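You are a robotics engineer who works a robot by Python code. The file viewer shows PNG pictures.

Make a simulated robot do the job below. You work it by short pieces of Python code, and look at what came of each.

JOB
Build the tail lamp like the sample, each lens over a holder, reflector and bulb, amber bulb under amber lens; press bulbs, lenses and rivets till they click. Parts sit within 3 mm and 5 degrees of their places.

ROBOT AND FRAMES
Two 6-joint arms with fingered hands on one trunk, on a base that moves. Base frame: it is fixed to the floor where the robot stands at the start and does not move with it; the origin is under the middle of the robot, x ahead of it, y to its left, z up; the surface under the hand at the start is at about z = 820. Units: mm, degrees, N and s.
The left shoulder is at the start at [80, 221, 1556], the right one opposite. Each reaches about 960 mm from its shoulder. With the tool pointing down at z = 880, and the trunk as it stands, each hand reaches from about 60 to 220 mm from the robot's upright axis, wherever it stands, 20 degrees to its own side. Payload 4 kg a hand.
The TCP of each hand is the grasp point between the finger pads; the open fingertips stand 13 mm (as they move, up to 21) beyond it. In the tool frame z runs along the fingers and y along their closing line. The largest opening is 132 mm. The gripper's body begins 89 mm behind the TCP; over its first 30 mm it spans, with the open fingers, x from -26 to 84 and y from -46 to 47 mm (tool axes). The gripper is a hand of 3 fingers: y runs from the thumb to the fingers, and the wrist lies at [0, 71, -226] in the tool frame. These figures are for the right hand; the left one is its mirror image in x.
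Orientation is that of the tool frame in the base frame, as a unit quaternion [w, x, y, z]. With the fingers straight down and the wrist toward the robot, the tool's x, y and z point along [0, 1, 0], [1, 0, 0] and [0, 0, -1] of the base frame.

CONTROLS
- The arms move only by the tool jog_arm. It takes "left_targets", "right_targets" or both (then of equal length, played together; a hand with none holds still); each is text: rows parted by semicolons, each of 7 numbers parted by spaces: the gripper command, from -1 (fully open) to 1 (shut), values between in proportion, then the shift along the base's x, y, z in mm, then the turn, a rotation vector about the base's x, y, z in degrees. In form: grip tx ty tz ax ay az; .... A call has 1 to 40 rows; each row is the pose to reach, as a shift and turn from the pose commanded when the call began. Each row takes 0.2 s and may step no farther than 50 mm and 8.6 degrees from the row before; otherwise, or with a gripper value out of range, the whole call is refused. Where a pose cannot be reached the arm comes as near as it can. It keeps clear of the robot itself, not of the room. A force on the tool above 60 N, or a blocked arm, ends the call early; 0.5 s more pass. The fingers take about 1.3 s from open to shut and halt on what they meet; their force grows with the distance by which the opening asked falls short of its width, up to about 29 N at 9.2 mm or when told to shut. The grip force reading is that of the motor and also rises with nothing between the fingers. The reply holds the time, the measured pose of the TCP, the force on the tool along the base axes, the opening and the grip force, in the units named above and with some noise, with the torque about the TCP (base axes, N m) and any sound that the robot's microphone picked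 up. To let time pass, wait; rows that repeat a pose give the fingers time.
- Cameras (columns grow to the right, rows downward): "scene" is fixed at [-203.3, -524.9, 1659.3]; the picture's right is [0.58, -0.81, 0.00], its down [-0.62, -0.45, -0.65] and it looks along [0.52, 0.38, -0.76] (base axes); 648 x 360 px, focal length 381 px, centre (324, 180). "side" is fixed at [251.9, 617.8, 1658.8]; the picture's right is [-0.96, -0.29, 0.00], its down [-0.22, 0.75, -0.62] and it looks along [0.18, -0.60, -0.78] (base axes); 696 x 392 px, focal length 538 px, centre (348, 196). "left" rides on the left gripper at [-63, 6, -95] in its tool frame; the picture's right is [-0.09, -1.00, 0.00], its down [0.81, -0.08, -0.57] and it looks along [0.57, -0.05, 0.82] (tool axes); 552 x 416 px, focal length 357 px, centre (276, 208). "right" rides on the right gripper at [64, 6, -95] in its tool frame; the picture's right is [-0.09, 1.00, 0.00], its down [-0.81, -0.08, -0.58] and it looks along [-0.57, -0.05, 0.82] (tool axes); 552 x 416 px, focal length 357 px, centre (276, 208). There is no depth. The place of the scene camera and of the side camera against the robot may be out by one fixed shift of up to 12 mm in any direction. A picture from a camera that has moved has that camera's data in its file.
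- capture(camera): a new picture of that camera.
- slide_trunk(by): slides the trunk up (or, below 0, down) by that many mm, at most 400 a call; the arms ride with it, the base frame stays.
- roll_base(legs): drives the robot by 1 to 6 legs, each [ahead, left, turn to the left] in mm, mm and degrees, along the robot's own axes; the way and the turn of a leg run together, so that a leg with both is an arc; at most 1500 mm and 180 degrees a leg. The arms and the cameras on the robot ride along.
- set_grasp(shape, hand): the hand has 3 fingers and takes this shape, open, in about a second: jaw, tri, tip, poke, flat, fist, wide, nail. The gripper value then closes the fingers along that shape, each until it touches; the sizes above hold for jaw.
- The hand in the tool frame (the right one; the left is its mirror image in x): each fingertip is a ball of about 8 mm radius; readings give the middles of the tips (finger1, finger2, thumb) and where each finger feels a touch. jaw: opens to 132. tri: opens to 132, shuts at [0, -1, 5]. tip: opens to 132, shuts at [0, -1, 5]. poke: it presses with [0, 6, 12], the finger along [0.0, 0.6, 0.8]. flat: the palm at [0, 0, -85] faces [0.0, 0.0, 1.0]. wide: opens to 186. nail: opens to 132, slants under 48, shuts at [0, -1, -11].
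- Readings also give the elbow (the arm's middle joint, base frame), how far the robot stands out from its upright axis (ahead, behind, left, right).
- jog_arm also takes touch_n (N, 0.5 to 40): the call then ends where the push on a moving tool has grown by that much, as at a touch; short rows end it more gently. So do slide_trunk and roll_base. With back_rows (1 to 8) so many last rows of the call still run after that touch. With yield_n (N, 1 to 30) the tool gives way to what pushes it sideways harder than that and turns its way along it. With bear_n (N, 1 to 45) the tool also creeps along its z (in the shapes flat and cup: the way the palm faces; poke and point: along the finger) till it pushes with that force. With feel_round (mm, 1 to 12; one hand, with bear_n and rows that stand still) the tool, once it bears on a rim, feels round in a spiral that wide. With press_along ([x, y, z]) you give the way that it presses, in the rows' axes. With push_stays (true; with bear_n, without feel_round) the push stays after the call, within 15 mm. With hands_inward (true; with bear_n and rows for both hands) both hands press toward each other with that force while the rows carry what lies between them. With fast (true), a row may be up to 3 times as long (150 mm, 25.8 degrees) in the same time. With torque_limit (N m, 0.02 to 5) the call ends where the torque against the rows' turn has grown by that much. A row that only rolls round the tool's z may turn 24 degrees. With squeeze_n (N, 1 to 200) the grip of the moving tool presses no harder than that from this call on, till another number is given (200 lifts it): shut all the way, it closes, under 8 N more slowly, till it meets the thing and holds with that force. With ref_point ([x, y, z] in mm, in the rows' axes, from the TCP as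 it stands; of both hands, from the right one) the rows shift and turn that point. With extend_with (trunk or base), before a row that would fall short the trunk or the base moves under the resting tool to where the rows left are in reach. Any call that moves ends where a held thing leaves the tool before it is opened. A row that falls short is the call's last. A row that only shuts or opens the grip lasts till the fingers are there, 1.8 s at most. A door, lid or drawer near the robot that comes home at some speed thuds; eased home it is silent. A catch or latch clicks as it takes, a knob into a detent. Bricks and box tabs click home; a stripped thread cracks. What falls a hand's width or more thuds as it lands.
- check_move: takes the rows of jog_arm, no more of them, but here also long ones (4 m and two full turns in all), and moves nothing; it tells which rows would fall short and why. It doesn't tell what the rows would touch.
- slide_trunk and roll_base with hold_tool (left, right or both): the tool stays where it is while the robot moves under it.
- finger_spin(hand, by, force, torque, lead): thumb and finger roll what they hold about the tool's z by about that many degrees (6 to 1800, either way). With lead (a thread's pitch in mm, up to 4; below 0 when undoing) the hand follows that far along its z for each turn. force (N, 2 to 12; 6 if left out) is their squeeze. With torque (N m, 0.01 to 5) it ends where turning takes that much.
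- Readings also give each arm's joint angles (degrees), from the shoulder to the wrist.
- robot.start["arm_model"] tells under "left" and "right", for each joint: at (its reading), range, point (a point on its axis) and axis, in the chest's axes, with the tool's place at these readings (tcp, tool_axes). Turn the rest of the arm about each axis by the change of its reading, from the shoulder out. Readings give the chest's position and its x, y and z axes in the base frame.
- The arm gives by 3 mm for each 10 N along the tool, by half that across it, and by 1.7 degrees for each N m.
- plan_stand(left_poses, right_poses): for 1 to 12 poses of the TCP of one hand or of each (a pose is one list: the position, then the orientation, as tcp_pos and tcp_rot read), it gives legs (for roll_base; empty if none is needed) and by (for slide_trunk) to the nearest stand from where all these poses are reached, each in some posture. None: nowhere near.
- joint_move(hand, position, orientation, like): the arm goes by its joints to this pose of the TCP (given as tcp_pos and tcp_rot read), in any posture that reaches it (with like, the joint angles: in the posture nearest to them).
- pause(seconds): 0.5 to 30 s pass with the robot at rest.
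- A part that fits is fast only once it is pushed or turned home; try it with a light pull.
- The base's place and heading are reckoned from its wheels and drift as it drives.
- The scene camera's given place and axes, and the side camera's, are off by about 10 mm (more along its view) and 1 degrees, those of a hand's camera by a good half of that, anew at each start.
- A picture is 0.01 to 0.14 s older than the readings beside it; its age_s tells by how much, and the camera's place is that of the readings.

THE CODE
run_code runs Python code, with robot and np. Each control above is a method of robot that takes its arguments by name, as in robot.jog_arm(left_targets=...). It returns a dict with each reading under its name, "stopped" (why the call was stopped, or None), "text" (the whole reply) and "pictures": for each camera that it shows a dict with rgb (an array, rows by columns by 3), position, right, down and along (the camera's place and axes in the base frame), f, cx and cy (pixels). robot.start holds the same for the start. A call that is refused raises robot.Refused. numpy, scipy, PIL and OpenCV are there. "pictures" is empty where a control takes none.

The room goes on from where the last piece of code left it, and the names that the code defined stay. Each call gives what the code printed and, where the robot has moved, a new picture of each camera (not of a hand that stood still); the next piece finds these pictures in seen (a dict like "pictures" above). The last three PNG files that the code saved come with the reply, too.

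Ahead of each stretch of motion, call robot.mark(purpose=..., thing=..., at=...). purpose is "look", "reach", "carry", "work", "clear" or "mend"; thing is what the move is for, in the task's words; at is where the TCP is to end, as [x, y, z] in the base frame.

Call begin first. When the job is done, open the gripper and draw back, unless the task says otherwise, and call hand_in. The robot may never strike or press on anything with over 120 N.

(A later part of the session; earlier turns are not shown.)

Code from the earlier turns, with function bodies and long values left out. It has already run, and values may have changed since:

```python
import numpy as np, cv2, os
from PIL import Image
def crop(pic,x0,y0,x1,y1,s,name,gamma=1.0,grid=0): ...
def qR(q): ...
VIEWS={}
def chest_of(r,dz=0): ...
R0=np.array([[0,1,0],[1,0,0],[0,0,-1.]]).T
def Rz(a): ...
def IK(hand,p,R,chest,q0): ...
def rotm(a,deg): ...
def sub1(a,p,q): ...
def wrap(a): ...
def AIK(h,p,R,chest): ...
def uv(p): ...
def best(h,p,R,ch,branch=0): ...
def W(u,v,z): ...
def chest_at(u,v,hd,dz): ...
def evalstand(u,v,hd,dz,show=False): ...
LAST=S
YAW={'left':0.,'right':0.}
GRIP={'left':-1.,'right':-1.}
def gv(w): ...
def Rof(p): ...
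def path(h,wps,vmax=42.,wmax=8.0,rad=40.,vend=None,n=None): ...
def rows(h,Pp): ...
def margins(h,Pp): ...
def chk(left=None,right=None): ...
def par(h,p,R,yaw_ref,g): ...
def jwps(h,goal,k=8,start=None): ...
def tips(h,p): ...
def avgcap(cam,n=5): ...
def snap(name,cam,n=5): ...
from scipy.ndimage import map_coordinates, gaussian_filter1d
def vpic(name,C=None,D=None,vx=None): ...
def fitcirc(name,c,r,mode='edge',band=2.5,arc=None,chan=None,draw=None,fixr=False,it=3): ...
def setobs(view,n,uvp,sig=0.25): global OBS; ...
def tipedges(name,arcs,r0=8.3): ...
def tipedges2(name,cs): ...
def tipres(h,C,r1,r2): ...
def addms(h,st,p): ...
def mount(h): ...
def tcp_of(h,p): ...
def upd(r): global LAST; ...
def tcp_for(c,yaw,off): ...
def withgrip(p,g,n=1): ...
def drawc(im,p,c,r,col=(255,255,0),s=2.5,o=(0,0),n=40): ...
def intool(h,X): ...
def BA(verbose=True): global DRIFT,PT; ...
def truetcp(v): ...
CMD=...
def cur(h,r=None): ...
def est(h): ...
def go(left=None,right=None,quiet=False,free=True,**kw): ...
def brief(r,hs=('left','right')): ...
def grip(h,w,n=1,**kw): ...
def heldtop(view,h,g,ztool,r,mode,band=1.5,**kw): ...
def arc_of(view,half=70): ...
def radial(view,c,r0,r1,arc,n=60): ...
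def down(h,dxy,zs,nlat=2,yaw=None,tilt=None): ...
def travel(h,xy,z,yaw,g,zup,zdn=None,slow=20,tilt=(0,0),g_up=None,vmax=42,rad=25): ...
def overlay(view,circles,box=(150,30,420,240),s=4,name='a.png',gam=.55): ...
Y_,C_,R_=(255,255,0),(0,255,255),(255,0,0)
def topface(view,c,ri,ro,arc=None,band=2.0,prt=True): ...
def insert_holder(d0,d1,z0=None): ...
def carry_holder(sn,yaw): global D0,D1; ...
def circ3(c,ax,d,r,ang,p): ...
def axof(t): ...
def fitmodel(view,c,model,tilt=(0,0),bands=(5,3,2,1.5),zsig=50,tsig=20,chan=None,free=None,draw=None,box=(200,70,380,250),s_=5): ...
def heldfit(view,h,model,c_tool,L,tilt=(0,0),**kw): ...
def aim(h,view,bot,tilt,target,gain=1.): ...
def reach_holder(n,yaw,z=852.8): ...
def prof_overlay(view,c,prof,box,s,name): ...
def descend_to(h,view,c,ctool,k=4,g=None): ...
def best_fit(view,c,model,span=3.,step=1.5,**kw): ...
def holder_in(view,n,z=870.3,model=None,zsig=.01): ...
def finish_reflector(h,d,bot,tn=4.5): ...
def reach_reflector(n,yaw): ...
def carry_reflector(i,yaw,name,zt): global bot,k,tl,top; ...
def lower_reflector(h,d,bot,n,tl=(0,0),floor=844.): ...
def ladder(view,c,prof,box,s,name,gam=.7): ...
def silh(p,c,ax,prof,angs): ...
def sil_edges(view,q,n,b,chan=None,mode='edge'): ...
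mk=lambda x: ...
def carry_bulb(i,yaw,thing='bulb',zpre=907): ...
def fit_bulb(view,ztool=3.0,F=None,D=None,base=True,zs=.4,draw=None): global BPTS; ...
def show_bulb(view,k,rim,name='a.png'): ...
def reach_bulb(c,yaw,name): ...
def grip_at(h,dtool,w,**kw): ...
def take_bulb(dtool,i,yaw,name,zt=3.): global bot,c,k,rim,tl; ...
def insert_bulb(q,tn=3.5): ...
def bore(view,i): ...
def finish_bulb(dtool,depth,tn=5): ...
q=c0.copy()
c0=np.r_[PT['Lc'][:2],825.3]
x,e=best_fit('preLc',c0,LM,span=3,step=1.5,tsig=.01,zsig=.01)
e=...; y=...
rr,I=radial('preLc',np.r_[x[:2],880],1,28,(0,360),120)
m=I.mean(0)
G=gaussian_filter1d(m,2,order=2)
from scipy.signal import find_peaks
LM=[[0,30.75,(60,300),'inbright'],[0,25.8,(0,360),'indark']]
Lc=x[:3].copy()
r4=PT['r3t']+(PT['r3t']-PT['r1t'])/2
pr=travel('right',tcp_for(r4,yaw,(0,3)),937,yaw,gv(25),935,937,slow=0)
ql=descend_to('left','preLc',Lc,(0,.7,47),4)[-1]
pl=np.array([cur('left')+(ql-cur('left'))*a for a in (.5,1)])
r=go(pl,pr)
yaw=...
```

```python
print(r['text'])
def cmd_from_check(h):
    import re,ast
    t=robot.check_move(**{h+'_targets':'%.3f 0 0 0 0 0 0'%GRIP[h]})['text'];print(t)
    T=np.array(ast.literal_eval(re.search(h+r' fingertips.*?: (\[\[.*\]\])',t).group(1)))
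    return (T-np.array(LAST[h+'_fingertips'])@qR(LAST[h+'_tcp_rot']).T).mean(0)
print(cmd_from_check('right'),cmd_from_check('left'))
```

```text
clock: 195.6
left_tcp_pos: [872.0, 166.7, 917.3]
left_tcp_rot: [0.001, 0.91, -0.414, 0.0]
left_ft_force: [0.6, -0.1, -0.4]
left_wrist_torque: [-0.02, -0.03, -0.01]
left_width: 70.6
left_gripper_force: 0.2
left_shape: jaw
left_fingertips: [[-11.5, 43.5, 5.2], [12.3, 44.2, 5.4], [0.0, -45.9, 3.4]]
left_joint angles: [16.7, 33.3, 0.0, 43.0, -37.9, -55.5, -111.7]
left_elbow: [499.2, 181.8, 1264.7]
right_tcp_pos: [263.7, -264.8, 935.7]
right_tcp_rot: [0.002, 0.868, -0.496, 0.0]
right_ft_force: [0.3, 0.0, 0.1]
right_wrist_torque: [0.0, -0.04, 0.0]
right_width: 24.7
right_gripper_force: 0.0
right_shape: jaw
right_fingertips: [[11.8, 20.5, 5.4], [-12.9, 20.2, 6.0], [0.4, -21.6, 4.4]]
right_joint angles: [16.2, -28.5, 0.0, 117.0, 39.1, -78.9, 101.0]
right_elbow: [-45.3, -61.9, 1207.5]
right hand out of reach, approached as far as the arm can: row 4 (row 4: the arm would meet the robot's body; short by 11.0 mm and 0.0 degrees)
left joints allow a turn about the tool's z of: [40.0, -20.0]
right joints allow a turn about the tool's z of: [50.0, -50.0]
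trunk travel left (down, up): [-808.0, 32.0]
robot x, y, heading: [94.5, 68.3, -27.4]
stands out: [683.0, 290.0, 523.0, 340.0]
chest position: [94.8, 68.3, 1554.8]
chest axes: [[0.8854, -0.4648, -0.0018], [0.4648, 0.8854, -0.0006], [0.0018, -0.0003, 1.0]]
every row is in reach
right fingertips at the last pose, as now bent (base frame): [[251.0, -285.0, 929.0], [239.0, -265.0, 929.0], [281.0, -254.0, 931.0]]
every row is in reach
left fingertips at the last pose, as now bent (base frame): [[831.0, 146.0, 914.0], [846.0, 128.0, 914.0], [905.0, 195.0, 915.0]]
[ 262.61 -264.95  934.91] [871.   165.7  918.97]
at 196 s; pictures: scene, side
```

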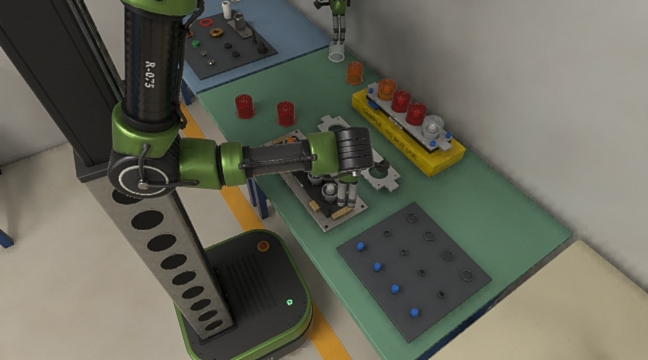

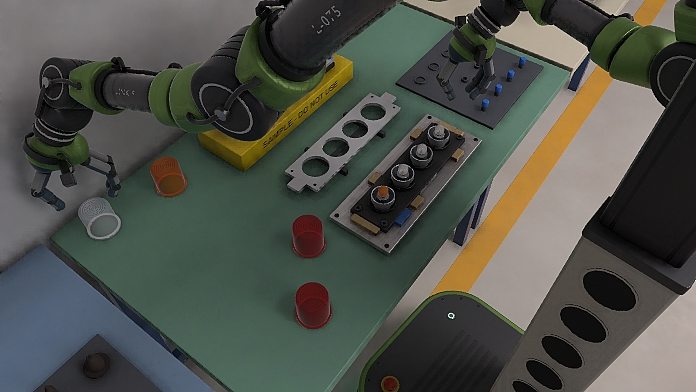

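```python
YAW['right']=-149.4;CMD['right']=est('right');CMD['right'][:3]=[263.4,-264.6,935.3]
def reachable(h,wps):
    t=robot.check_move(**{h+'_targets':rows(h,[np.r_[w[:4],0,0,GRIP[h]] if len(w)==4 else w for w in wps])})['text'].split('\n')[0]
    return 'ok' if t.startswith('every') else t[t.find('short:')+7:][:95]
via=[300,-420,920,-145]
for n,p in (('r4',r4),('r3',PT['r3t']),('r2',PT['r2t']),('r1',PT['r1t'])):
    d=np.degrees(np.arctan2(p[1]+166,p[0]-63))
    for rel in (-55,-70,-90):
        q,mg,j=best('right',np.r_[p[:2],856],Rz(d+rel)@R0,chest_of(LAST))
        print(n,round(d+rel),'mg %.0f'%mg,'J2 %.0f'%q[1],reachable('right',[via,[*p[:2],885,d+rel],[*p[:2],856,d+rel]]))
for n,yaws in (('H3',(-142,)),('H4',(-75,-82,-94)),('H1',(-36,-48)),('H2',(38,50))):
    for y in yaws:
        p=PT[n];q,mg,j=best('right',np.r_[p[:2],866],Rz(y)@R0,chest_of(LAST))
        print(n,y,'mg %.0f %.0f'%(mg,best('right',np.r_[p[:2],900],Rz(y)@R0,chest_of(LAST))[1]),'J2 %.0f'%q[1],reachable('right',[[350,-250,900,-110],[*p[:2],866,y]]))
for y in (-220,-235,-250):
    p=PT['r1t'];print('left r1',y,best('left',np.r_[p[:2],856],Rz(y)@R0,chest_of(LAST))[1:])
```

```text
r4 -133 mg 9 J2 8 row 1, 2, 3 (row 1: the arm would meet the robot's body; short by 159.0 mm and 4.0 degrees; ano
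r4 -148 mg 16 J2 5 row 1, 2, 3 (row 1: the arm would meet the robot's body; short by 159.0 mm and 4.0 degrees; ano
r4 -168 mg 26 J2 1 row 1, 2, 3 (row 1: the arm would meet the robot's body; short by 159.0 mm and 4.0 degrees; ano
r3 -127 mg 7 J2 -1 row 1, 2, 3 (row 1: the arm would meet the robot's body; short by 159.0 mm and 4.0 degrees; ano
r3 -142 mg 14 J2 -3 row 1, 2, 3 (row 1: the arm would meet the robot's body; short by 159.0 mm and 4.0 degrees; ano
r3 -162 mg 25 J2 -6 row 1, 2, 3 (row 1: the arm would meet the robot's body; short by 159.0 mm and 4.0 degrees; ano
r2 -118 mg 7 J2 -7 row 1, 2, 3 (row 1: the arm would meet the robot's body; short by 159.0 mm and 4.0 degrees; ano
r2 -133 mg 13 J2 -10 row 1, 2, 3 (row 1: the arm would meet the robot's body; short by 159.0 mm and 4.0 degrees; ano
r2 -153 mg 24 J2 -13 row 1, 2, 3 (row 1: the arm would meet the robot's body; short by 159.0 mm and 4.0 degrees; ano
r1 -106 mg 6 J2 -13 row 1, 2, 3 (row 1: the arm would meet the robot's body; short by 159.0 mm and 4.0 degrees; ano
r1 -121 mg 13 J2 -15 row 1, 2, 3 (row 1: the arm would meet the robot's body; short by 159.0 mm and 4.0 degrees; ano
r1 -141 mg 23 J2 -18 row 1, 2, 3 (row 1: the arm would meet the robot's body; short by 159.0 mm and 4.0 degrees; ano
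H3 -142 mg 45 40 J2 -21 ok
H4 -75 mg 6 1 J2 -18 ok
H4 -82 mg 9 4 J2 -19 ok
H4 -94 mg 14 10 J2 -21 ok
H1 -36 mg 12 7 J2 10 ok
H1 -48 mg 18 13 J2 8 ok
H2 38 mg -4 -11 J2 9 row 2 (row 2: joint 6 at its end (1 is at the shoulder); short by 201.0 mm and 146.0 degrees; n
H2 50 mg -3 -10 J2 9 row 2 (row 2: joint 6 at its end (1 is at the shoulder); short by 197.0 mm and 135.0 degrees; n
left r1 -220 (np.float64(17.98676086966279), 3)
left r1 -235 (np.float64(31.772409047735152), 3)
left r1 -250 (np.float64(35.72956552190274), 0)
at 196 s; pictures: scene, side
```

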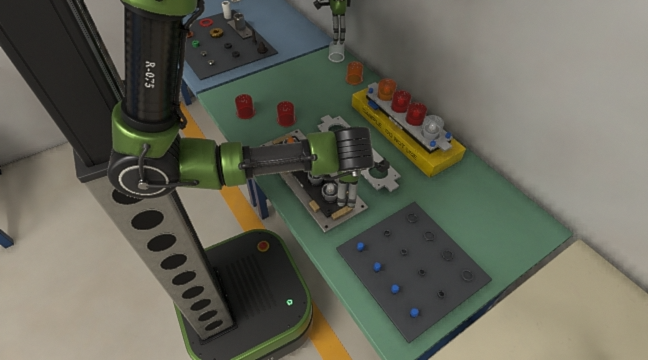

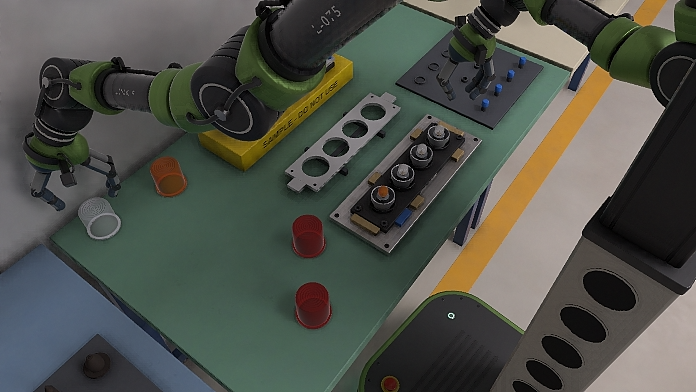

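```python
a=robot.capture(camera='scene')['pictures']['scene']['rgb'];b=robot.capture(camera='side')['pictures']['side']['rgb'];c_=robot.capture(camera='left')['pictures']['left']['rgb']
Image.fromarray(cv2.resize(a,None,fx=2,fy=2,interpolation=cv2.INTER_CUBIC)).save('a.png');Image.fromarray(cv2.resize(b,None,fx=2,fy=2,interpolation=cv2.INTER_CUBIC)).save('b.png');Image.fromarray(cv2.resize(c_,None,fx=2,fy=2,interpolation=cv2.INTER_CUBIC)).save('c.png')
print(LAST['text'])
```

```text
clock: 195.6
left_tcp_pos: [872.0, 166.7, 917.3]
left_tcp_rot: [0.001, 0.91, -0.414, 0.0]
left_ft_force: [0.6, -0.1, -0.4]
left_wrist_torque: [-0.02, -0.03, -0.01]
left_width: 70.6
left_gripper_force: 0.2
left_shape: jaw
left_fingertips: [[-11.5, 43.5, 5.2], [12.3, 44.2, 5.4], [0.0, -45.9, 3.4]]
left_joint angles: [16.7, 33.3, 0.0, 43.0, -37.9, -55.5, -111.7]
left_elbow: [499.2, 181.8, 1264.7]
right_tcp_pos: [263.7, -264.8, 935.7]
right_tcp_rot: [0.002, 0.868, -0.496, 0.0]
right_ft_force: [0.3, 0.0, 0.1]
right_wrist_torque: [0.0, -0.04, 0.0]
right_width: 24.7
right_gripper_force: 0.0
right_shape: jaw
right_fingertips: [[11.8, 20.5, 5.4], [-12.9, 20.2, 6.0], [0.4, -21.6, 4.4]]
right_joint angles: [16.2, -28.5, 0.0, 117.0, 39.1, -78.9, 101.0]
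right_elbow: [-45.3, -61.9, 1207.5]
right hand out of reach, approached as far as the arm can: row 4 (row 4: the arm would meet the robot's body; short by 11.0 mm and 0.0 degrees)
left joints allow a turn about the tool's z of: [40.0, -20.0]
right joints allow a turn about the tool's z of: [50.0, -50.0]
trunk travel left (down, up): [-808.0, 32.0]
robot x, y, heading: [94.5, 68.3, -27.4]
stands out: [683.0, 290.0, 523.0, 340.0]
chest position: [94.8, 68.3, 1554.8]
chest axes: [[0.8854, -0.4648, -0.0018], [0.4648, 0.8854, -0.0006], [0.0018, -0.0003, 1.0]]
at 196 s; pictures: a.png, b.png, c.png
```

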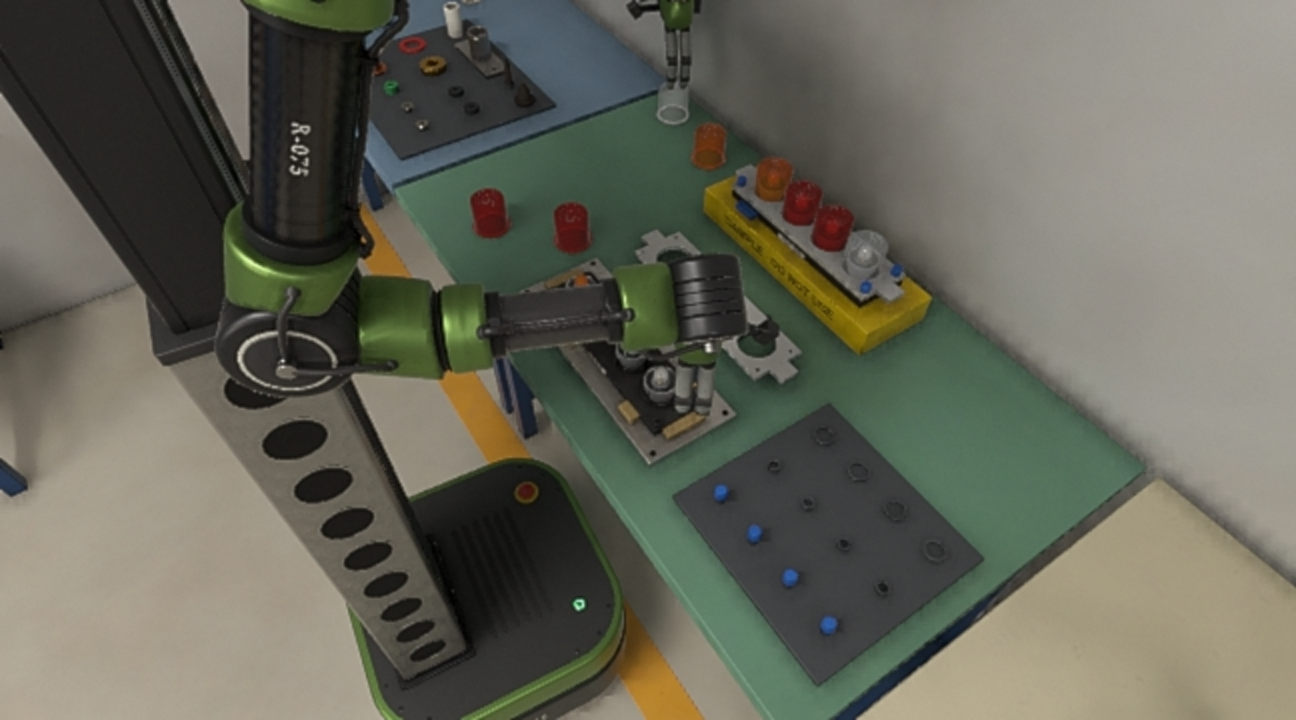

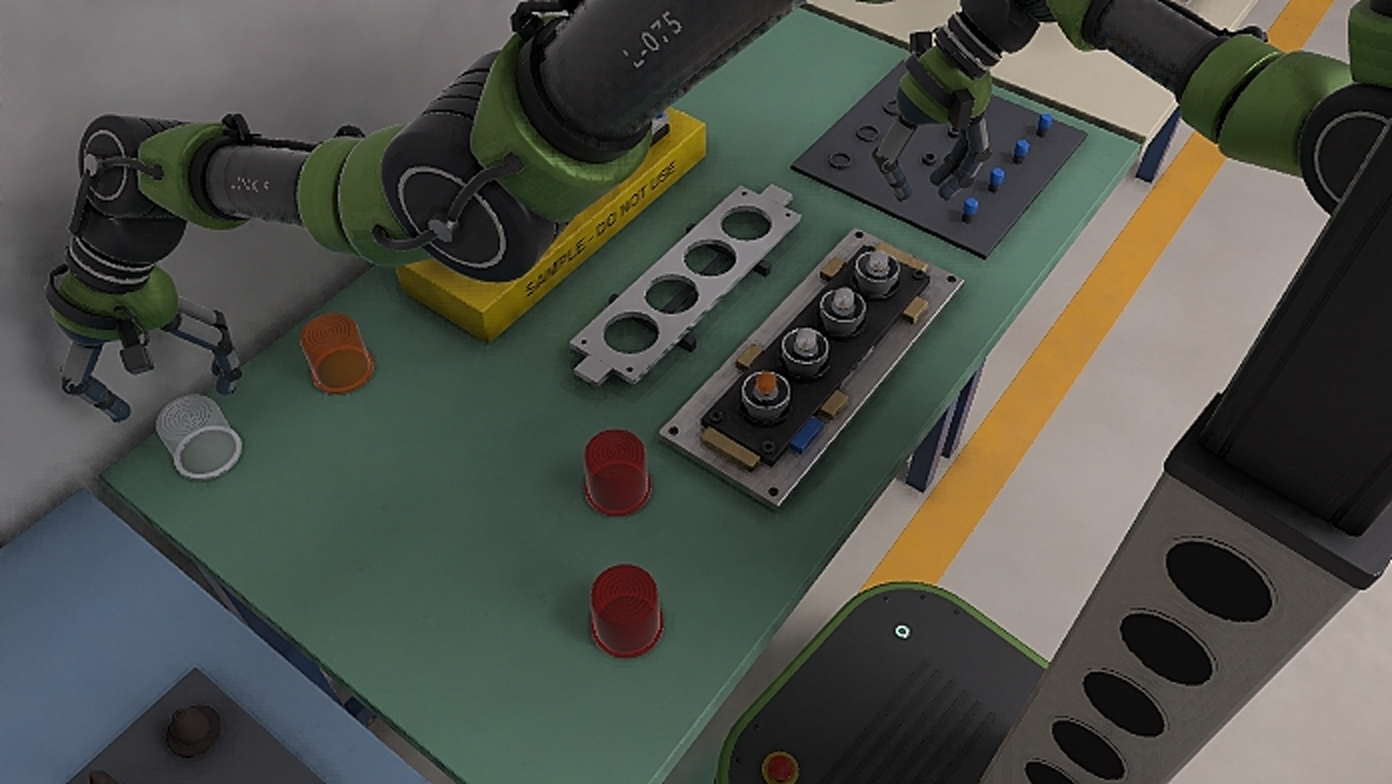

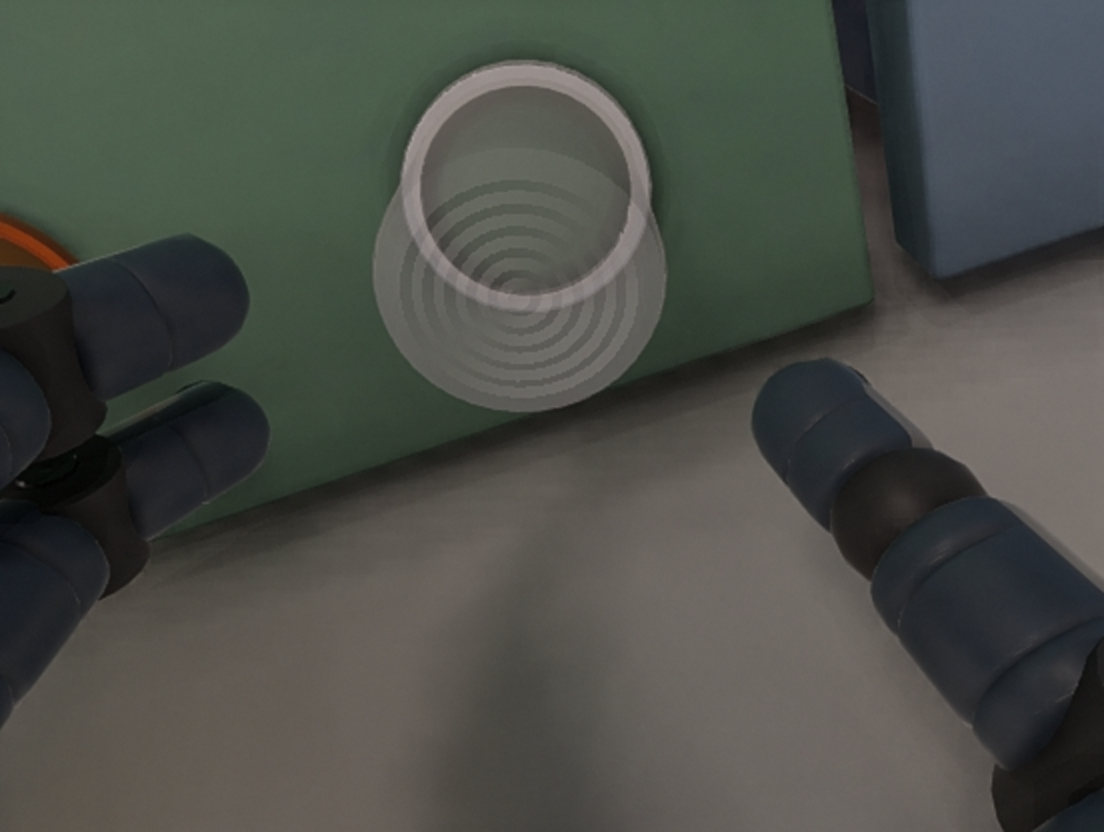

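```python
via=[[300,-275,935,-135]]
def reach2(h,wps):
    t=robot.check_move(**{h+'_targets':rows(h,[np.r_[w[:4],0,0,GRIP[h]] for w in wps])})['text'].split('\n')[0]
    return 'ok' if t.startswith('every') else t[t.find('short:')+7:][:130]
print(reach2('right',via))
for nm in ['r1t','r2t','r3t','r4']:
    for yaw in (-60,-80,-100,-120,-140,-160,-180):
        x_,y_=PT[nm][:2]
        m=best('right',np.array([x_,y_,850.]),Rz(yaw)@R0,chest_of(LAST))
        m2=best('right',np.array([x_,y_,925.]),Rz(yaw)@R0,chest_of(LAST))
        print(nm,yaw,'J2 %.0f/%.0f mg %.0f/%.0f'%(m[0][1],m2[0][1],m[1],m2[1]),reach2('right',via+[[320,-420,935,-120],[x_+40,y_-10,925,yaw],[x_,y_,925,yaw],[x_,y_,850,yaw]]))
```

```text
ok
r1t -60 J2 -9/-11 mg -4/-16 row 3, 4, 5 (row 3: joint 5 at its end (1 is at the shoulder); short by 74.0 mm and 46.0 degrees; no clear posture reaches the las
r1t -80 J2 -10/-12 mg -1/-13 row 3, 4, 5 (row 3: joint 5 at its end (1 is at the shoulder); short by 65.0 mm and 27.0 degrees; no clear posture reaches the las
r1t -100 J2 -12/-14 mg 5/-6 row 3, 4 (row 3: joint 5 at its end (1 is at the shoulder); short by 32.0 mm and 7.0 degrees; another posture of the arm reaches t
r1t -120 J2 -14/-17 mg 13/3 ok
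r1t -140 J2 -18/-20 mg 24/14 ok
r1t -160 J2 -21/-24 mg 36/27 ok
r1t -180 J2 -25/-28 mg 41/32 row 4, 5 (row 4: the arm would meet the robot's body; short by 23.0 mm and 0.0 degrees; another posture of the arm reaches the las
r2t -60 J2 -3/-6 mg -4/-17 row 3, 4, 5 (row 3: joint 5 at its end (1 is at the shoulder); short by 77.0 mm and 48.0 degrees; no clear posture reaches the las
r2t -80 J2 -4/-6 mg -3/-15 row 3, 4, 5 (row 3: joint 5 at its end (1 is at the shoulder); short by 68.0 mm and 28.0 degrees; no clear posture reaches the las
r2t -100 J2 -5/-7 mg 1/-10 row 3, 4, 5 (row 3: joint 5 at its end (1 is at the shoulder); short by 53.0 mm and 11.0 degrees; another posture of the arm reach
r2t -120 J2 -7/-10 mg 8/-3 row 4 (row 4: joint 5 at its end (1 is at the shoulder); short by 21.0 mm and 0.0 degrees; another posture of the arm reaches the 
r2t -140 J2 -10/-13 mg 18/8 ok
r2t -160 J2 -14/-16 mg 29/20 ok
r2t -180 J2 -17/-20 mg 43/33 ok
r3t -60 J2 4/1 mg -2/-16 row 3, 4, 5 (row 3: joint 5 at its end (1 is at the shoulder); short by 107.0 mm and 49.0 degrees; no clear posture reaches the la
r3t -80 J2 4/1 mg -3/-16 row 3, 4, 5 (row 3: joint 5 at its end (1 is at the shoulder); short by 99.0 mm and 30.0 degrees; no clear posture reaches the las
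r3t -100 J2 3/0 mg 0/-12 row 3, 4, 5 (row 3: joint 5 at its end (1 is at the shoulder); short by 82.0 mm and 13.0 degrees; another posture of the arm reach
r3t -120 J2 1/-2 mg 6/-6 row 3, 4 (row 3: joint 5 at its end (1 is at the shoulder); short by 31.0 mm and 0.0 degrees; another posture of the arm reaches t
r3t -140 J2 -2/-5 mg 14/4 ok
r3t -160 J2 -6/-8 mg 25/15 ok
r3t -180 J2 -9/-12 mg 37/28 ok
r4 -60 J2 12/9 mg 1/-13 row 3, 4, 5 (row 3: joint 5 at its end (1 is at the shoulder); short by 151.0 mm and 50.0 degrees; another posture of the arm reac
r4 -80 J2 13/10 mg -0/-14 row 3, 4, 5 (row 3: joint 5 at its end (1 is at the shoulder); short by 141.0 mm and 31.0 degrees; no clear posture reaches the la
r4 -100 J2 12/9 mg 1/-12 row 3, 4, 5 (row 3: joint 5 at its end (1 is at the shoulder); short by 124.0 mm and 14.0 degrees; another posture of the arm reac
r4 -120 J2 10/7 mg 6/-6 row 3, 4 (row 3: joint 5 at its end (1 is at the shoulder); short by 68.0 mm and 0.0 degrees; another posture of the arm reaches t
r4 -140 J2 7/4 mg 13/2 ok
r4 -160 J2 3/1 mg 23/12 ok
r4 -180 J2 -1/-3 mg 34/25 ok
at 196 s; pictures: scene, side
```

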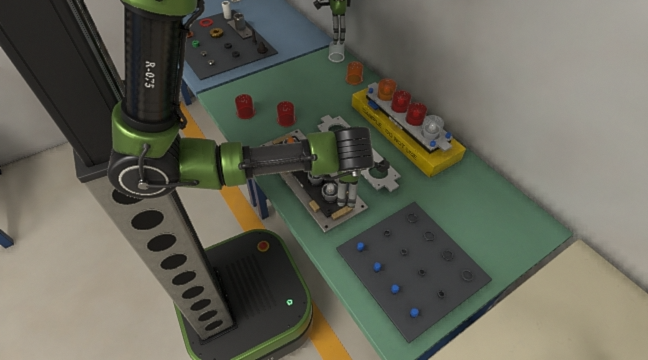

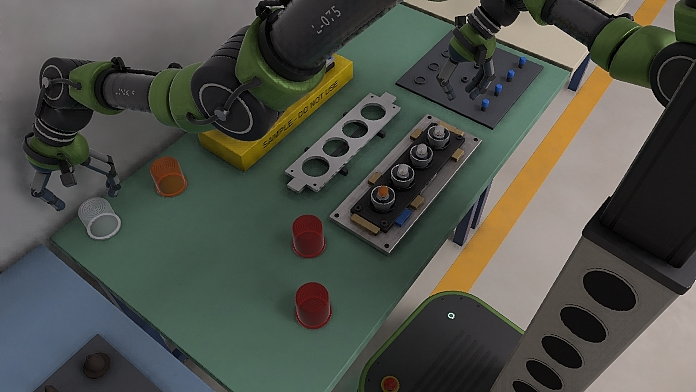

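```python
g_=gv(30)
pr=path('right',[[312,-300,936,-140,0,0,g_],[235,-470,936,-152,0,0,g_],[140,-523,936,-160,0,0,g_]],rad=[45,60])
chk(right=pr)
ch=chest_of(LAST)
for nm,z,yaws in (('La',872,(-120,-135,-150)),('Lc',872,(-139,)),('L1',872,(-150,-170,-190,-200,-215)),('L2',872,(-130,-150,-170,-190,-200)),('S4',894,(-190,-200,-215,-230)),('S3',894,(-180,-190,-200,-215)),('S2',894,(-180,-190,-200,-215)),('S1',894,(-180,-190,-200,-215))):
    for dz in (0,-48):
        print(nm,dz,[(y_,'%.0f/%d'%best('left',np.r_[PT[nm][:2],z],Rz(y_)@R0,chest_of(LAST,dz))[1:],'%.0f/%d'%best('left',np.r_[PT[nm][:2],z+75],Rz(y_)@R0,chest_of(LAST,dz))[1:]) for y_ in yaws])
```

```text
right 11 32/3 30/5 25/5 22/5 19/5 17/5 16/5 14/5 12/5 11/5 11/5
every row is in reach
right fingertips at the last pose, as now bent (base frame): [[124.0, -541.0, 930.0], [116.0, -519.0, 930.0], [160.0, -516.0, 931.0]]
La 0 [(-120, '17/3', '32/5'), (-135, '34/3', '40/5'), (-150, '42/3', '48/5')]
La -48 [(-120, '36/5', '25/5'), (-135, '44/5', '33/5'), (-150, '52/5', '41/5')]
Lc 0 [(-139, '-99/-1', '48/3')]
Lc -48 [(-139, '39/3', '47/5')]
L1 0 [(-150, '41/5', '31/3'), (-170, '41/1', '29/3'), (-190, '33/6', '27/3'), (-200, '15/6', '11/6'), (-215, '1/6', '-0/6')]
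L1 -48 [(-150, '35/5', '23/3'), (-170, '34/3', '21/3'), (-190, '29/6', '19/3'), (-200, '13/6', '9/6'), (-215, '0/6', '-1/6')]
L2 0 [(-130, '31/1', '23/3'), (-150, '28/1', '22/3'), (-170, '21/6', '16/6'), (-190, '22/6', '17/6'), (-200, '27/1', '21/3')]
L2 -48 [(-130, '28/3', '15/3'), (-150, '25/1', '13/3'), (-170, '18/6', '12/3'), (-190, '19/6', '12/3'), (-200, '24/1', '13/3')]
S4 0 [(-190, '32/5', '22/5'), (-200, '38/5', '28/5'), (-215, '40/0', '37/5'), (-230, '42/0', '38/6')]
S4 -48 [(-190, '25/5', '16/5'), (-200, '31/5', '22/5'), (-215, '40/0', '30/5'), (-230, '40/6', '34/6')]
S3 0 [(-180, '26/5', '16/5'), (-190, '32/5', '23/5'), (-200, '39/5', '29/5'), (-215, '44/0', '39/5')]
S3 -48 [(-180, '20/5', '10/5'), (-190, '26/5', '17/5'), (-200, '33/5', '23/5'), (-215, '42/5', '32/5')]
S2 0 [(-180, '29/5', '19/5'), (-190, '36/5', '26/5'), (-200, '43/5', '33/5'), (-215, '45/3', '31/3')]
S2 -48 [(-180, '23/5', '13/5'), (-190, '29/5', '20/5'), (-200, '36/5', '26/3'), (-215, '36/3', '24/3')]
S1 0 [(-180, '34/5', '25/5'), (-190, '41/3', '27/3'), (-200, '40/3', '26/3'), (-215, '38/3', '25/3')]
S1 -48 [(-180, '28/5', '18/5'), (-190, '32/3', '20/3'), (-200, '31/3', '19/3'), (-215, '30/3', '17/3')]
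at 196 s; pictures: scene, side
```

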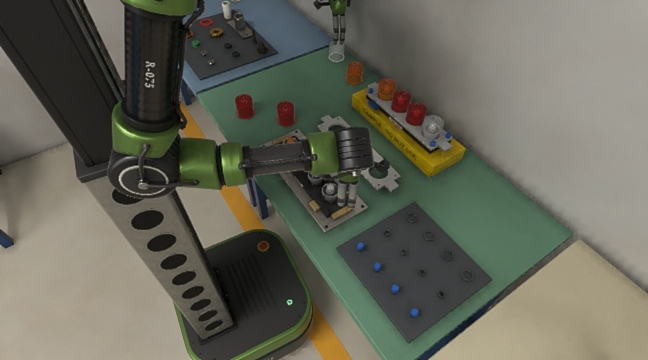

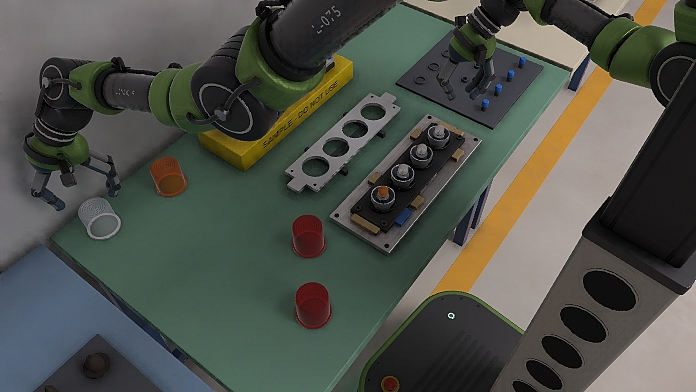

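```python
robot.mark(purpose='clear',thing='bulb',at=[140,-523,936])
r=go(right=pr)
snap('Lc_b','left')
x,e=best_fit('Lc_b',np.r_[Lc[:2],825.3],LM,span=1.5,step=1.5,tsig=.01,zsig=.01)
print(x.round(2),e)
Pt,Rt=tcp_of('left',VIEWS['Lc_b']['pic']);print(Pt.round(2),(Rt.T@(x[:3]-Pt)).round(2), CMD['left'])
print(LAST['left_tcp_pos'],LAST['chest position'])
overlay('Lc_b',[(x[:3],30.75,R_),(x[:3],25.8,R_),(np.r_[x[:2],878.5],27.3,Y_)],box=(160,10,370,230),s=4)
```

```text
t=198.3 stopped=None
  right est [ 138.6 -523.5  935.8 -160.     0.1   -0.3] cmd [ 139.7 -523.1  936. ] F [0.4, -0.7, -0.3] T [0.0, 0.01, 0.02] w 28.4 gf 0.1
[872.64 166.53 825.3   -0.     0.  ] 0.2369778955677271
[871.98 165.72 918.36] [-0.15 -1.09 93.06] [ 871.91  166.2   919.72 -138.98   -0.01    0.02   -0.09]
[870.9, 165.7, 919.6] [94.4, 67.4, 1554.8]
at 198 s; pictures: scene, right, side, a.png
```

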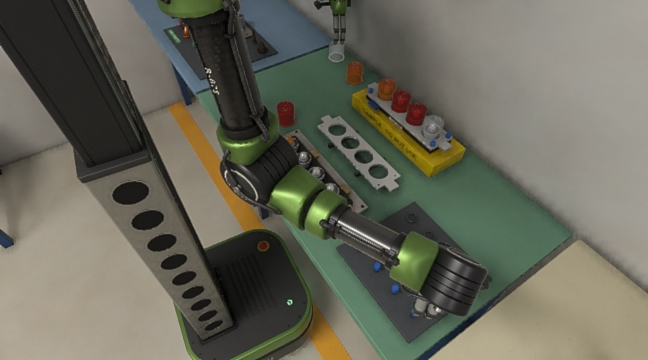

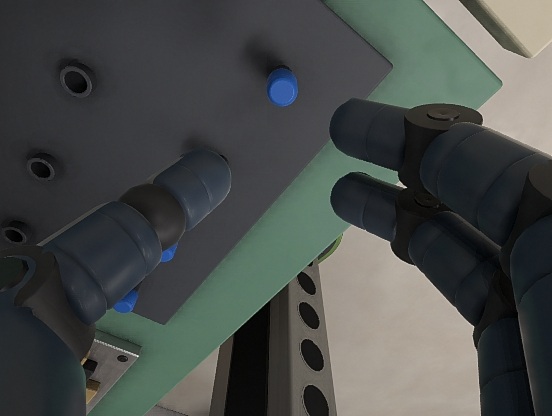

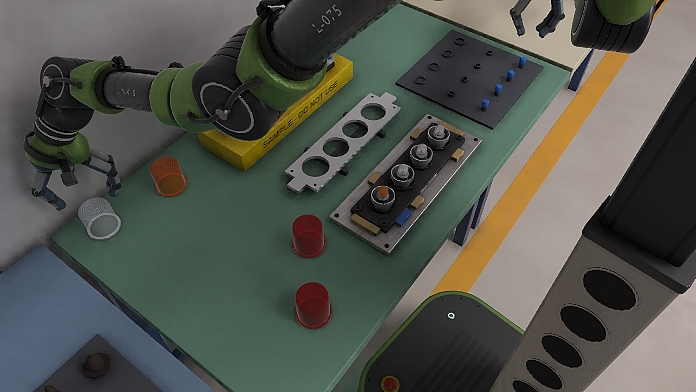

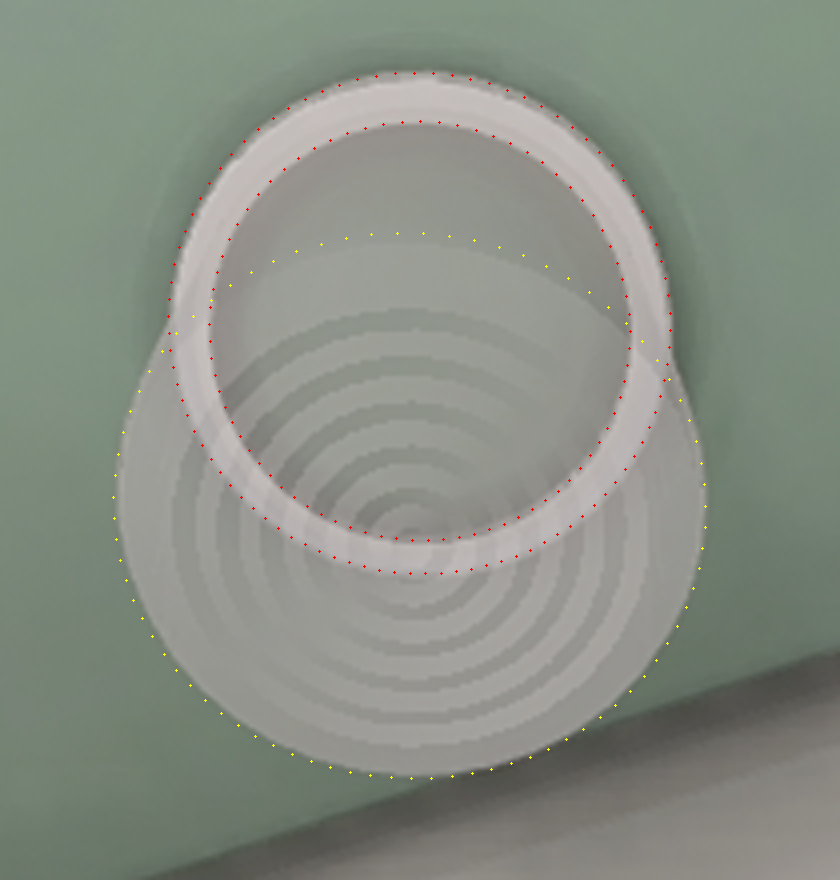

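```python
def slide(by,**kw):
    z0=LAST['chest position'][2]
    r=robot.slide_trunk(by=by,**kw); upd(r)
    dz=r['chest position'][2]-z0
    for h in CMD: CMD[h][2]+=by if not r['stopped'] else dz
    brief(r); print('chest dz',round(dz,1)); return r
robot.mark(purpose='reach',thing='clear lens',at=[872,166,872])
r=slide(-47.)
snap('Lc_c','left')
x,e=best_fit('Lc_c',np.r_[Lc[:2],825.3],[[0,30.75,(100,260),'inbright'],[0,25.8,(90,270),'indark']],span=1.5,step=1.5,tsig=.01,zsig=.01)
Pt,Rt=tcp_of('left',VIEWS['Lc_c']['pic']);print(x.round(2),e,Pt.round(2),(Rt.T@(x[:3]-Pt)).round(2))
overlay('Lc_c',[(x[:3],30.75,R_),(x[:3],25.8,R_),(np.r_[x[:2],878.5],27.3,Y_)],box=(60,0,480,416),s=2)
```

```text
t=199.6 stopped=None
  left est [ 871.6  166.   872.1 -138.9    0.     0.1] cmd [871.9 166.2 872.7] F [0.2, 1.0, 0.3] T [-0.01, 0.01, 0.02] w 70.6 gf 0.0
  right est [ 138.1 -523.1  888.8 -159.9   -0.    -0.2] cmd [ 139.7 -523.1  889. ] F [-1.0, 0.0, 0.1] T [0.0, -0.04, 0.0] w 28.4 gf 0.0
chest dz -46.3
[873.02 166.09 825.3   -0.    -0.  ] 0.22739501169109588 [871.59 165.82 872.13] [ 0.76 -1.3  46.83]
at 200 s; pictures: scene, right, left, side, a.png
```

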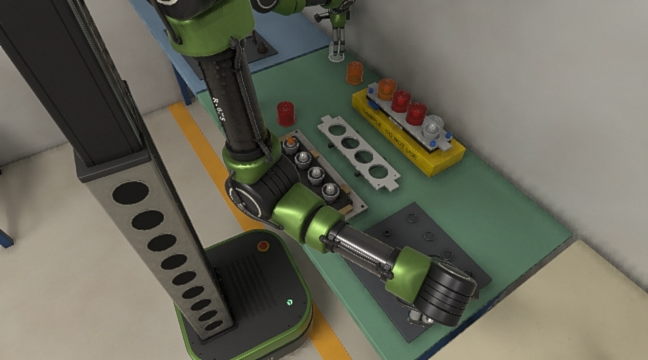

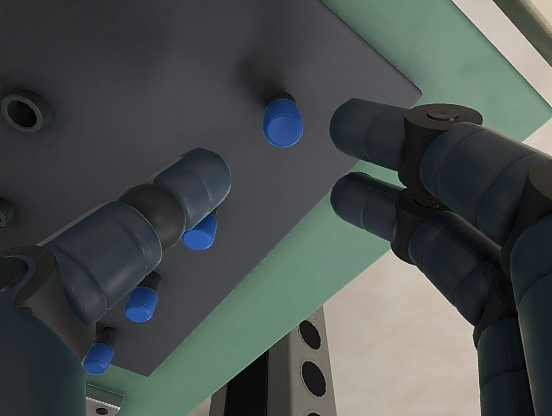

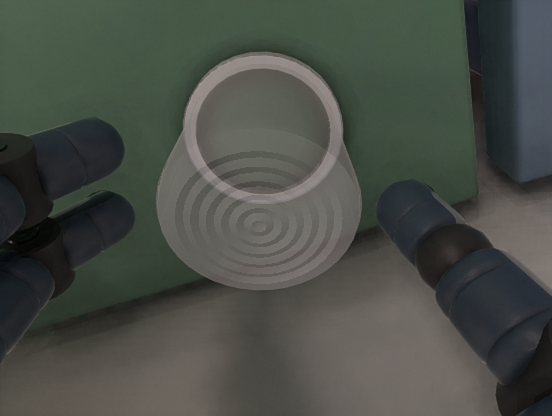

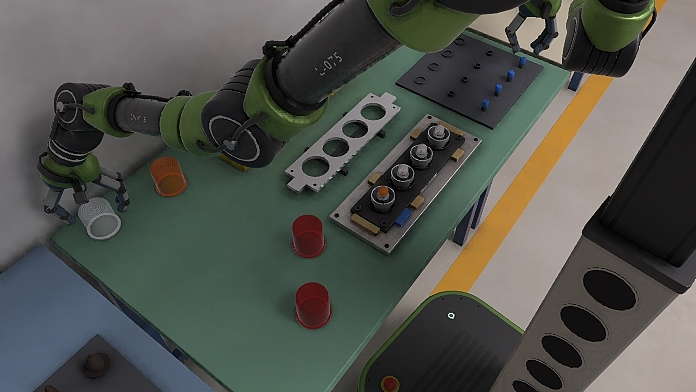

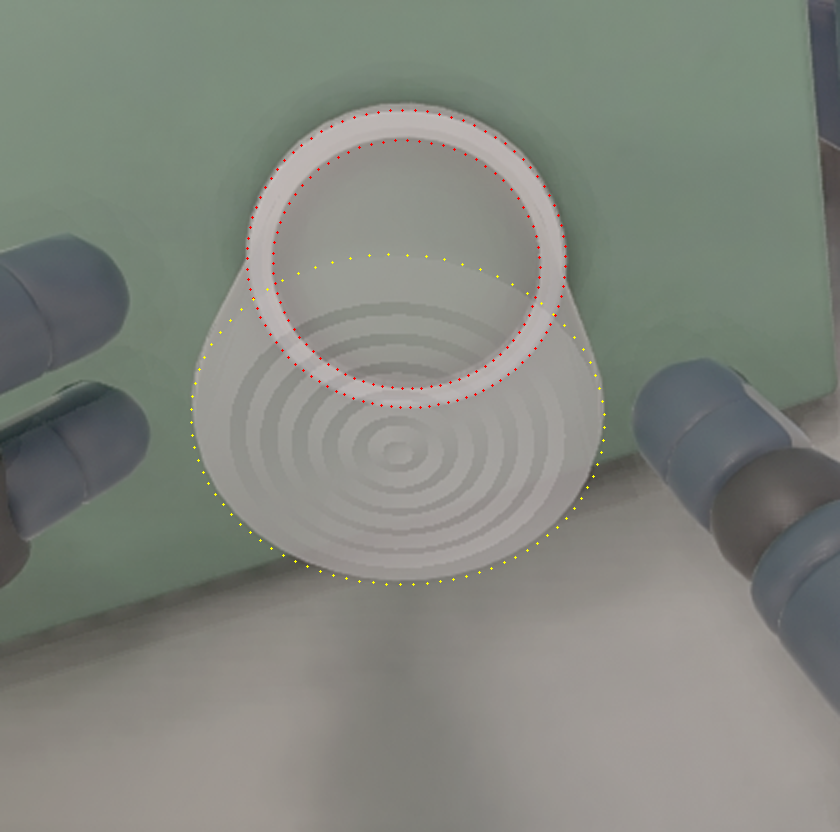

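```python
r=grip_at('left',[0.4,-1.6,0],47.5,squeeze_n=9)
print(LAST['left_fingertips'])
snap('Lc_d','left')
x,e=best_fit('Lc_d',np.r_[Lc[:2],825.3],[[0,30.75,(100,260),'inbright'],[0,25.8,(90,270),'indark']],span=1.5,step=1.5,tsig=.01,zsig=.01)
Pt,Rt=tcp_of('left',VIEWS['Lc_d']['pic']);print(x.round(2),e,Pt.round(2),(Rt.T@(x[:3]-Pt)).round(2))
overlay('Lc_d',[(x[:3],30.75,R_),(x[:3],25.8,R_),(np.r_[x[:2],878.5],27.3,Y_)],box=(60,0,480,416),s=2)
```

```text
t=201.3 stopped=None
  left est [ 872.6  166.4  871.4 -139.    -0.     0.1] cmd [873.4 166.9 872.7] F [0.0, -0.4, -0.7] T [0.0, -0.01, 0.02] w 48.9 gf 6.8
   > left_touch: [[-9.7, 26.0, 5.5], [11.2, 26.5, 5.1], [0.9, -26.0, 4.3]]
[[-11.4, 31.8, 5.3], [12.0, 32.8, 5.0], [0.3, -32.3, 4.3]]
[871.24 167.1  825.3   -0.    -0.  ] 0.1505081178932462 [872.74 167.72 870.75] [-0.48  1.49 45.45]
at 201 s; pictures: scene, left, side, a.png
```

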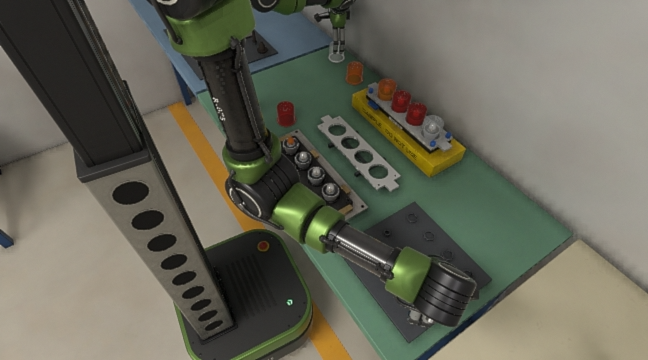

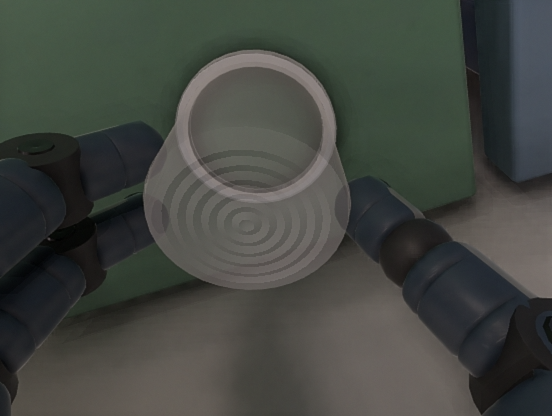

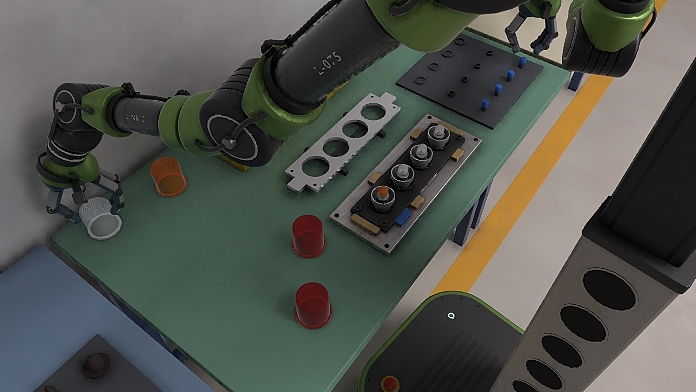

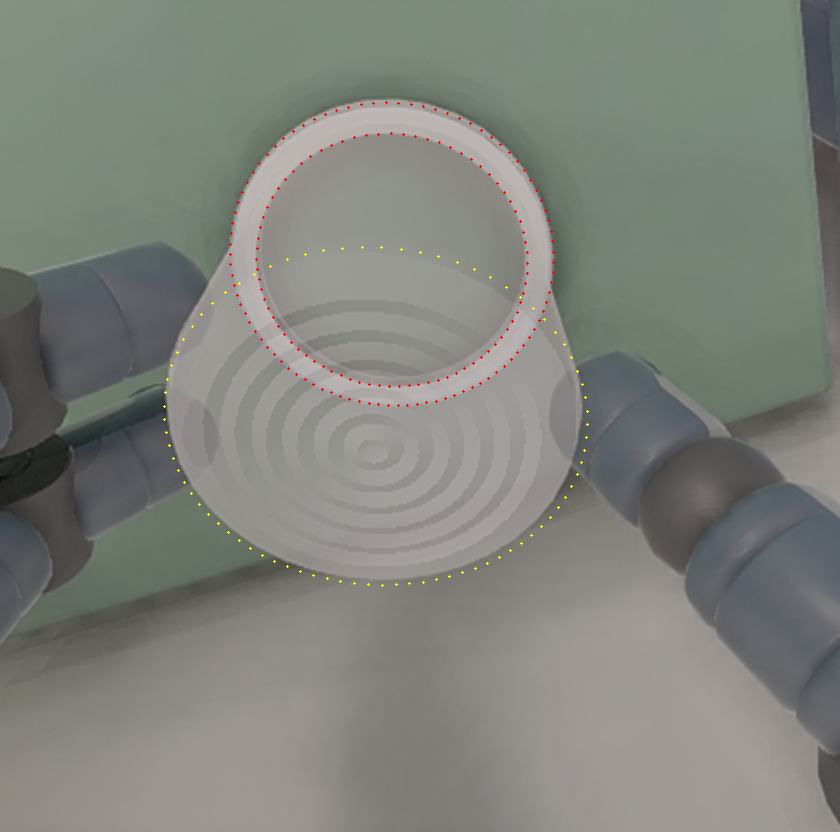

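```python
g_=GRIP['left'];c0=cur('left')
tg=tcp_for(PT['S4'][:2]+[0,1.],-201.6,(-0.5,1.5))
wps=[[c0[0]-6,c0[1]+2,935,-139,0,0,g_],[610,95,965,-160,0,0,g_],[*tg,968,-201.6,0,0,g_],[*tg,940,-201.6,0,0,g_]]
pl=path('left',wps,rad=[28,150,18])
pl=np.vstack([pl,[np.r_[tg,934,-201.6,0,0,g_]],[np.r_[tg,931,-201.6,0,0,g_]]])
print(pl[:,:4].round(0)); print([uv(p[:3]).tolist() for p in pl])
chk(left=pl)
```

```text
[[ 872.  167.  886. -139.]
 [ 868.  168.  917. -139.]
 [ 837.  160.  939. -141.]
 [ 798.  149.  943. -145.]
 [ 759.  138.  948. -148.]
 [ 720.  126.  952. -151.]
 [ 682.  112.  956. -154.]
 [ 644.   95.  959. -158.]
 [ 609.   75.  962. -162.]
 [ 574.   53.  964. -165.]
 [ 541.   28.  965. -169.]
 [ 510.    2.  966. -173.]
 [ 480.  -26.  966. -177.]
 [ 450.  -54.  967. -181.]
 [ 420.  -82.  967. -185.]
 [ 390. -110.  967. -189.]
 [ 360. -138.  967. -193.]
 [ 330. -166.  968. -197.]
 [ 301. -193.  967. -201.]
 [ 294. -199.  948. -202.]
 [ 294. -199.  940. -202.]
 [ 294. -199.  934. -202.]
 [ 294. -199.  931. -202.]]
[[749.0, 477.0, 886.0], [745.0, 476.0, 917.0], [720.0, 457.0, 939.0], [687.0, 432.0, 943.0], [655.0, 407.0, 948.0], [623.0, 382.0, 952.0], [593.0, 355.0, 956.0], [564.0, 325.0, 959.0], [538.0, 294.0, 962.0], [515.0, 260.0, 964.0], [493.0, 225.0, 965.0], [474.0, 189.0, 966.0], [456.0, 152.0, 966.0], [438.0, 115.0, 967.0], [421.0, 78.0, 967.0], [403.0, 41.0, 967.0], [385.0, 4.0, 967.0], [368.0, -33.0, 968.0], [351.0, -68.0, 967.0], [347.0, -77.0, 948.0], [347.0, -77.0, 940.0], [347.0, -77.0, 934.0], [347.0, -77.0, 931.0]]
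left 23 44/3 52/5 46/5 43/5 41/5 39/5 38/5 37/5 34/3 31/3 29/3 28/3 29/5 27/5 25/5 24/5 23/5 23/5 23/5 26/5 27/5 27/5 28/5
every row is in reach
left fingertips at the last pose, as now bent (base frame): [[268.0, -177.0, 925.0], [258.0, -199.0, 925.0], [324.0, -212.0, 926.0]]
at 201 s; pictures: scene, side
```

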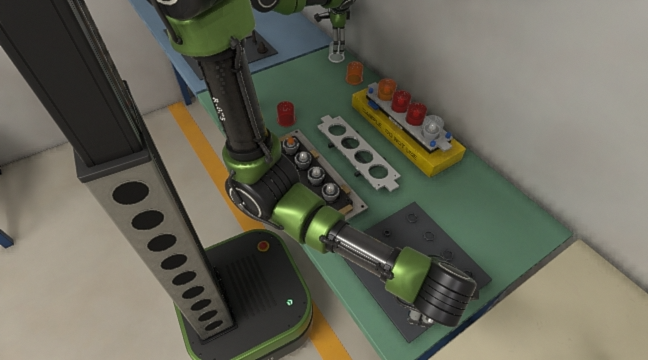

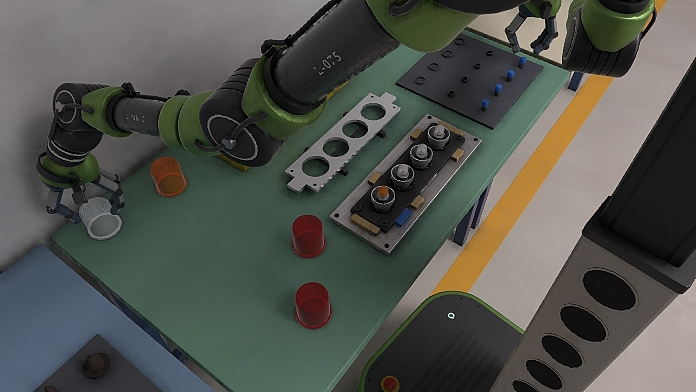

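```python
pl=path('left',[[c0[0]-6,c0[1]+2,935,-139,0,0,g_],[610,95,965,-160,0,0,g_],[*tg,970,-201.6,0,0,g_],[*tg,952,-201.6,0,0,g_]],rad=[28,150,14])
pl=np.vstack([pl]+[[np.r_[tg,z_,-201.6,0,0,g_]] for z_ in (943,935,931)])
print(pl[-8:,:4].round(0))
robot.mark(purpose='carry',thing='clear lens',at=[tg[0],tg[1],894])
r=go(left=pl)
snap('l4_a','left')
crop(VIEWS['l4_a']['pic'],60,0,480,416,2,'a.png',gamma=.6)
```

```text
[[ 365. -133.  969. -192.]
 [ 335. -161.  969. -196.]
 [ 307. -187.  970. -200.]
 [ 294. -199.  960. -202.]
 [ 294. -199.  952. -202.]
 [ 294. -199.  943. -202.]
 [ 294. -199.  935. -202.]
 [ 294. -199.  931. -202.]]
t=207.2 stopped=None
  left est [ 293.1 -199.3  931.1 -201.6    0.1    0.1] cmd [ 293.8 -199.3  931. ] F [0.5, -0.5, -1.0] T [-0.02, 0.0, -0.05] w 49.4 gf 5.3
   > left_touch: [[-8.9, 26.4, 5.7], [10.6, 26.6, 5.2], [0.8, -26.2, 4.1]]
at 207 s; pictures: scene, left, side, a.png
```

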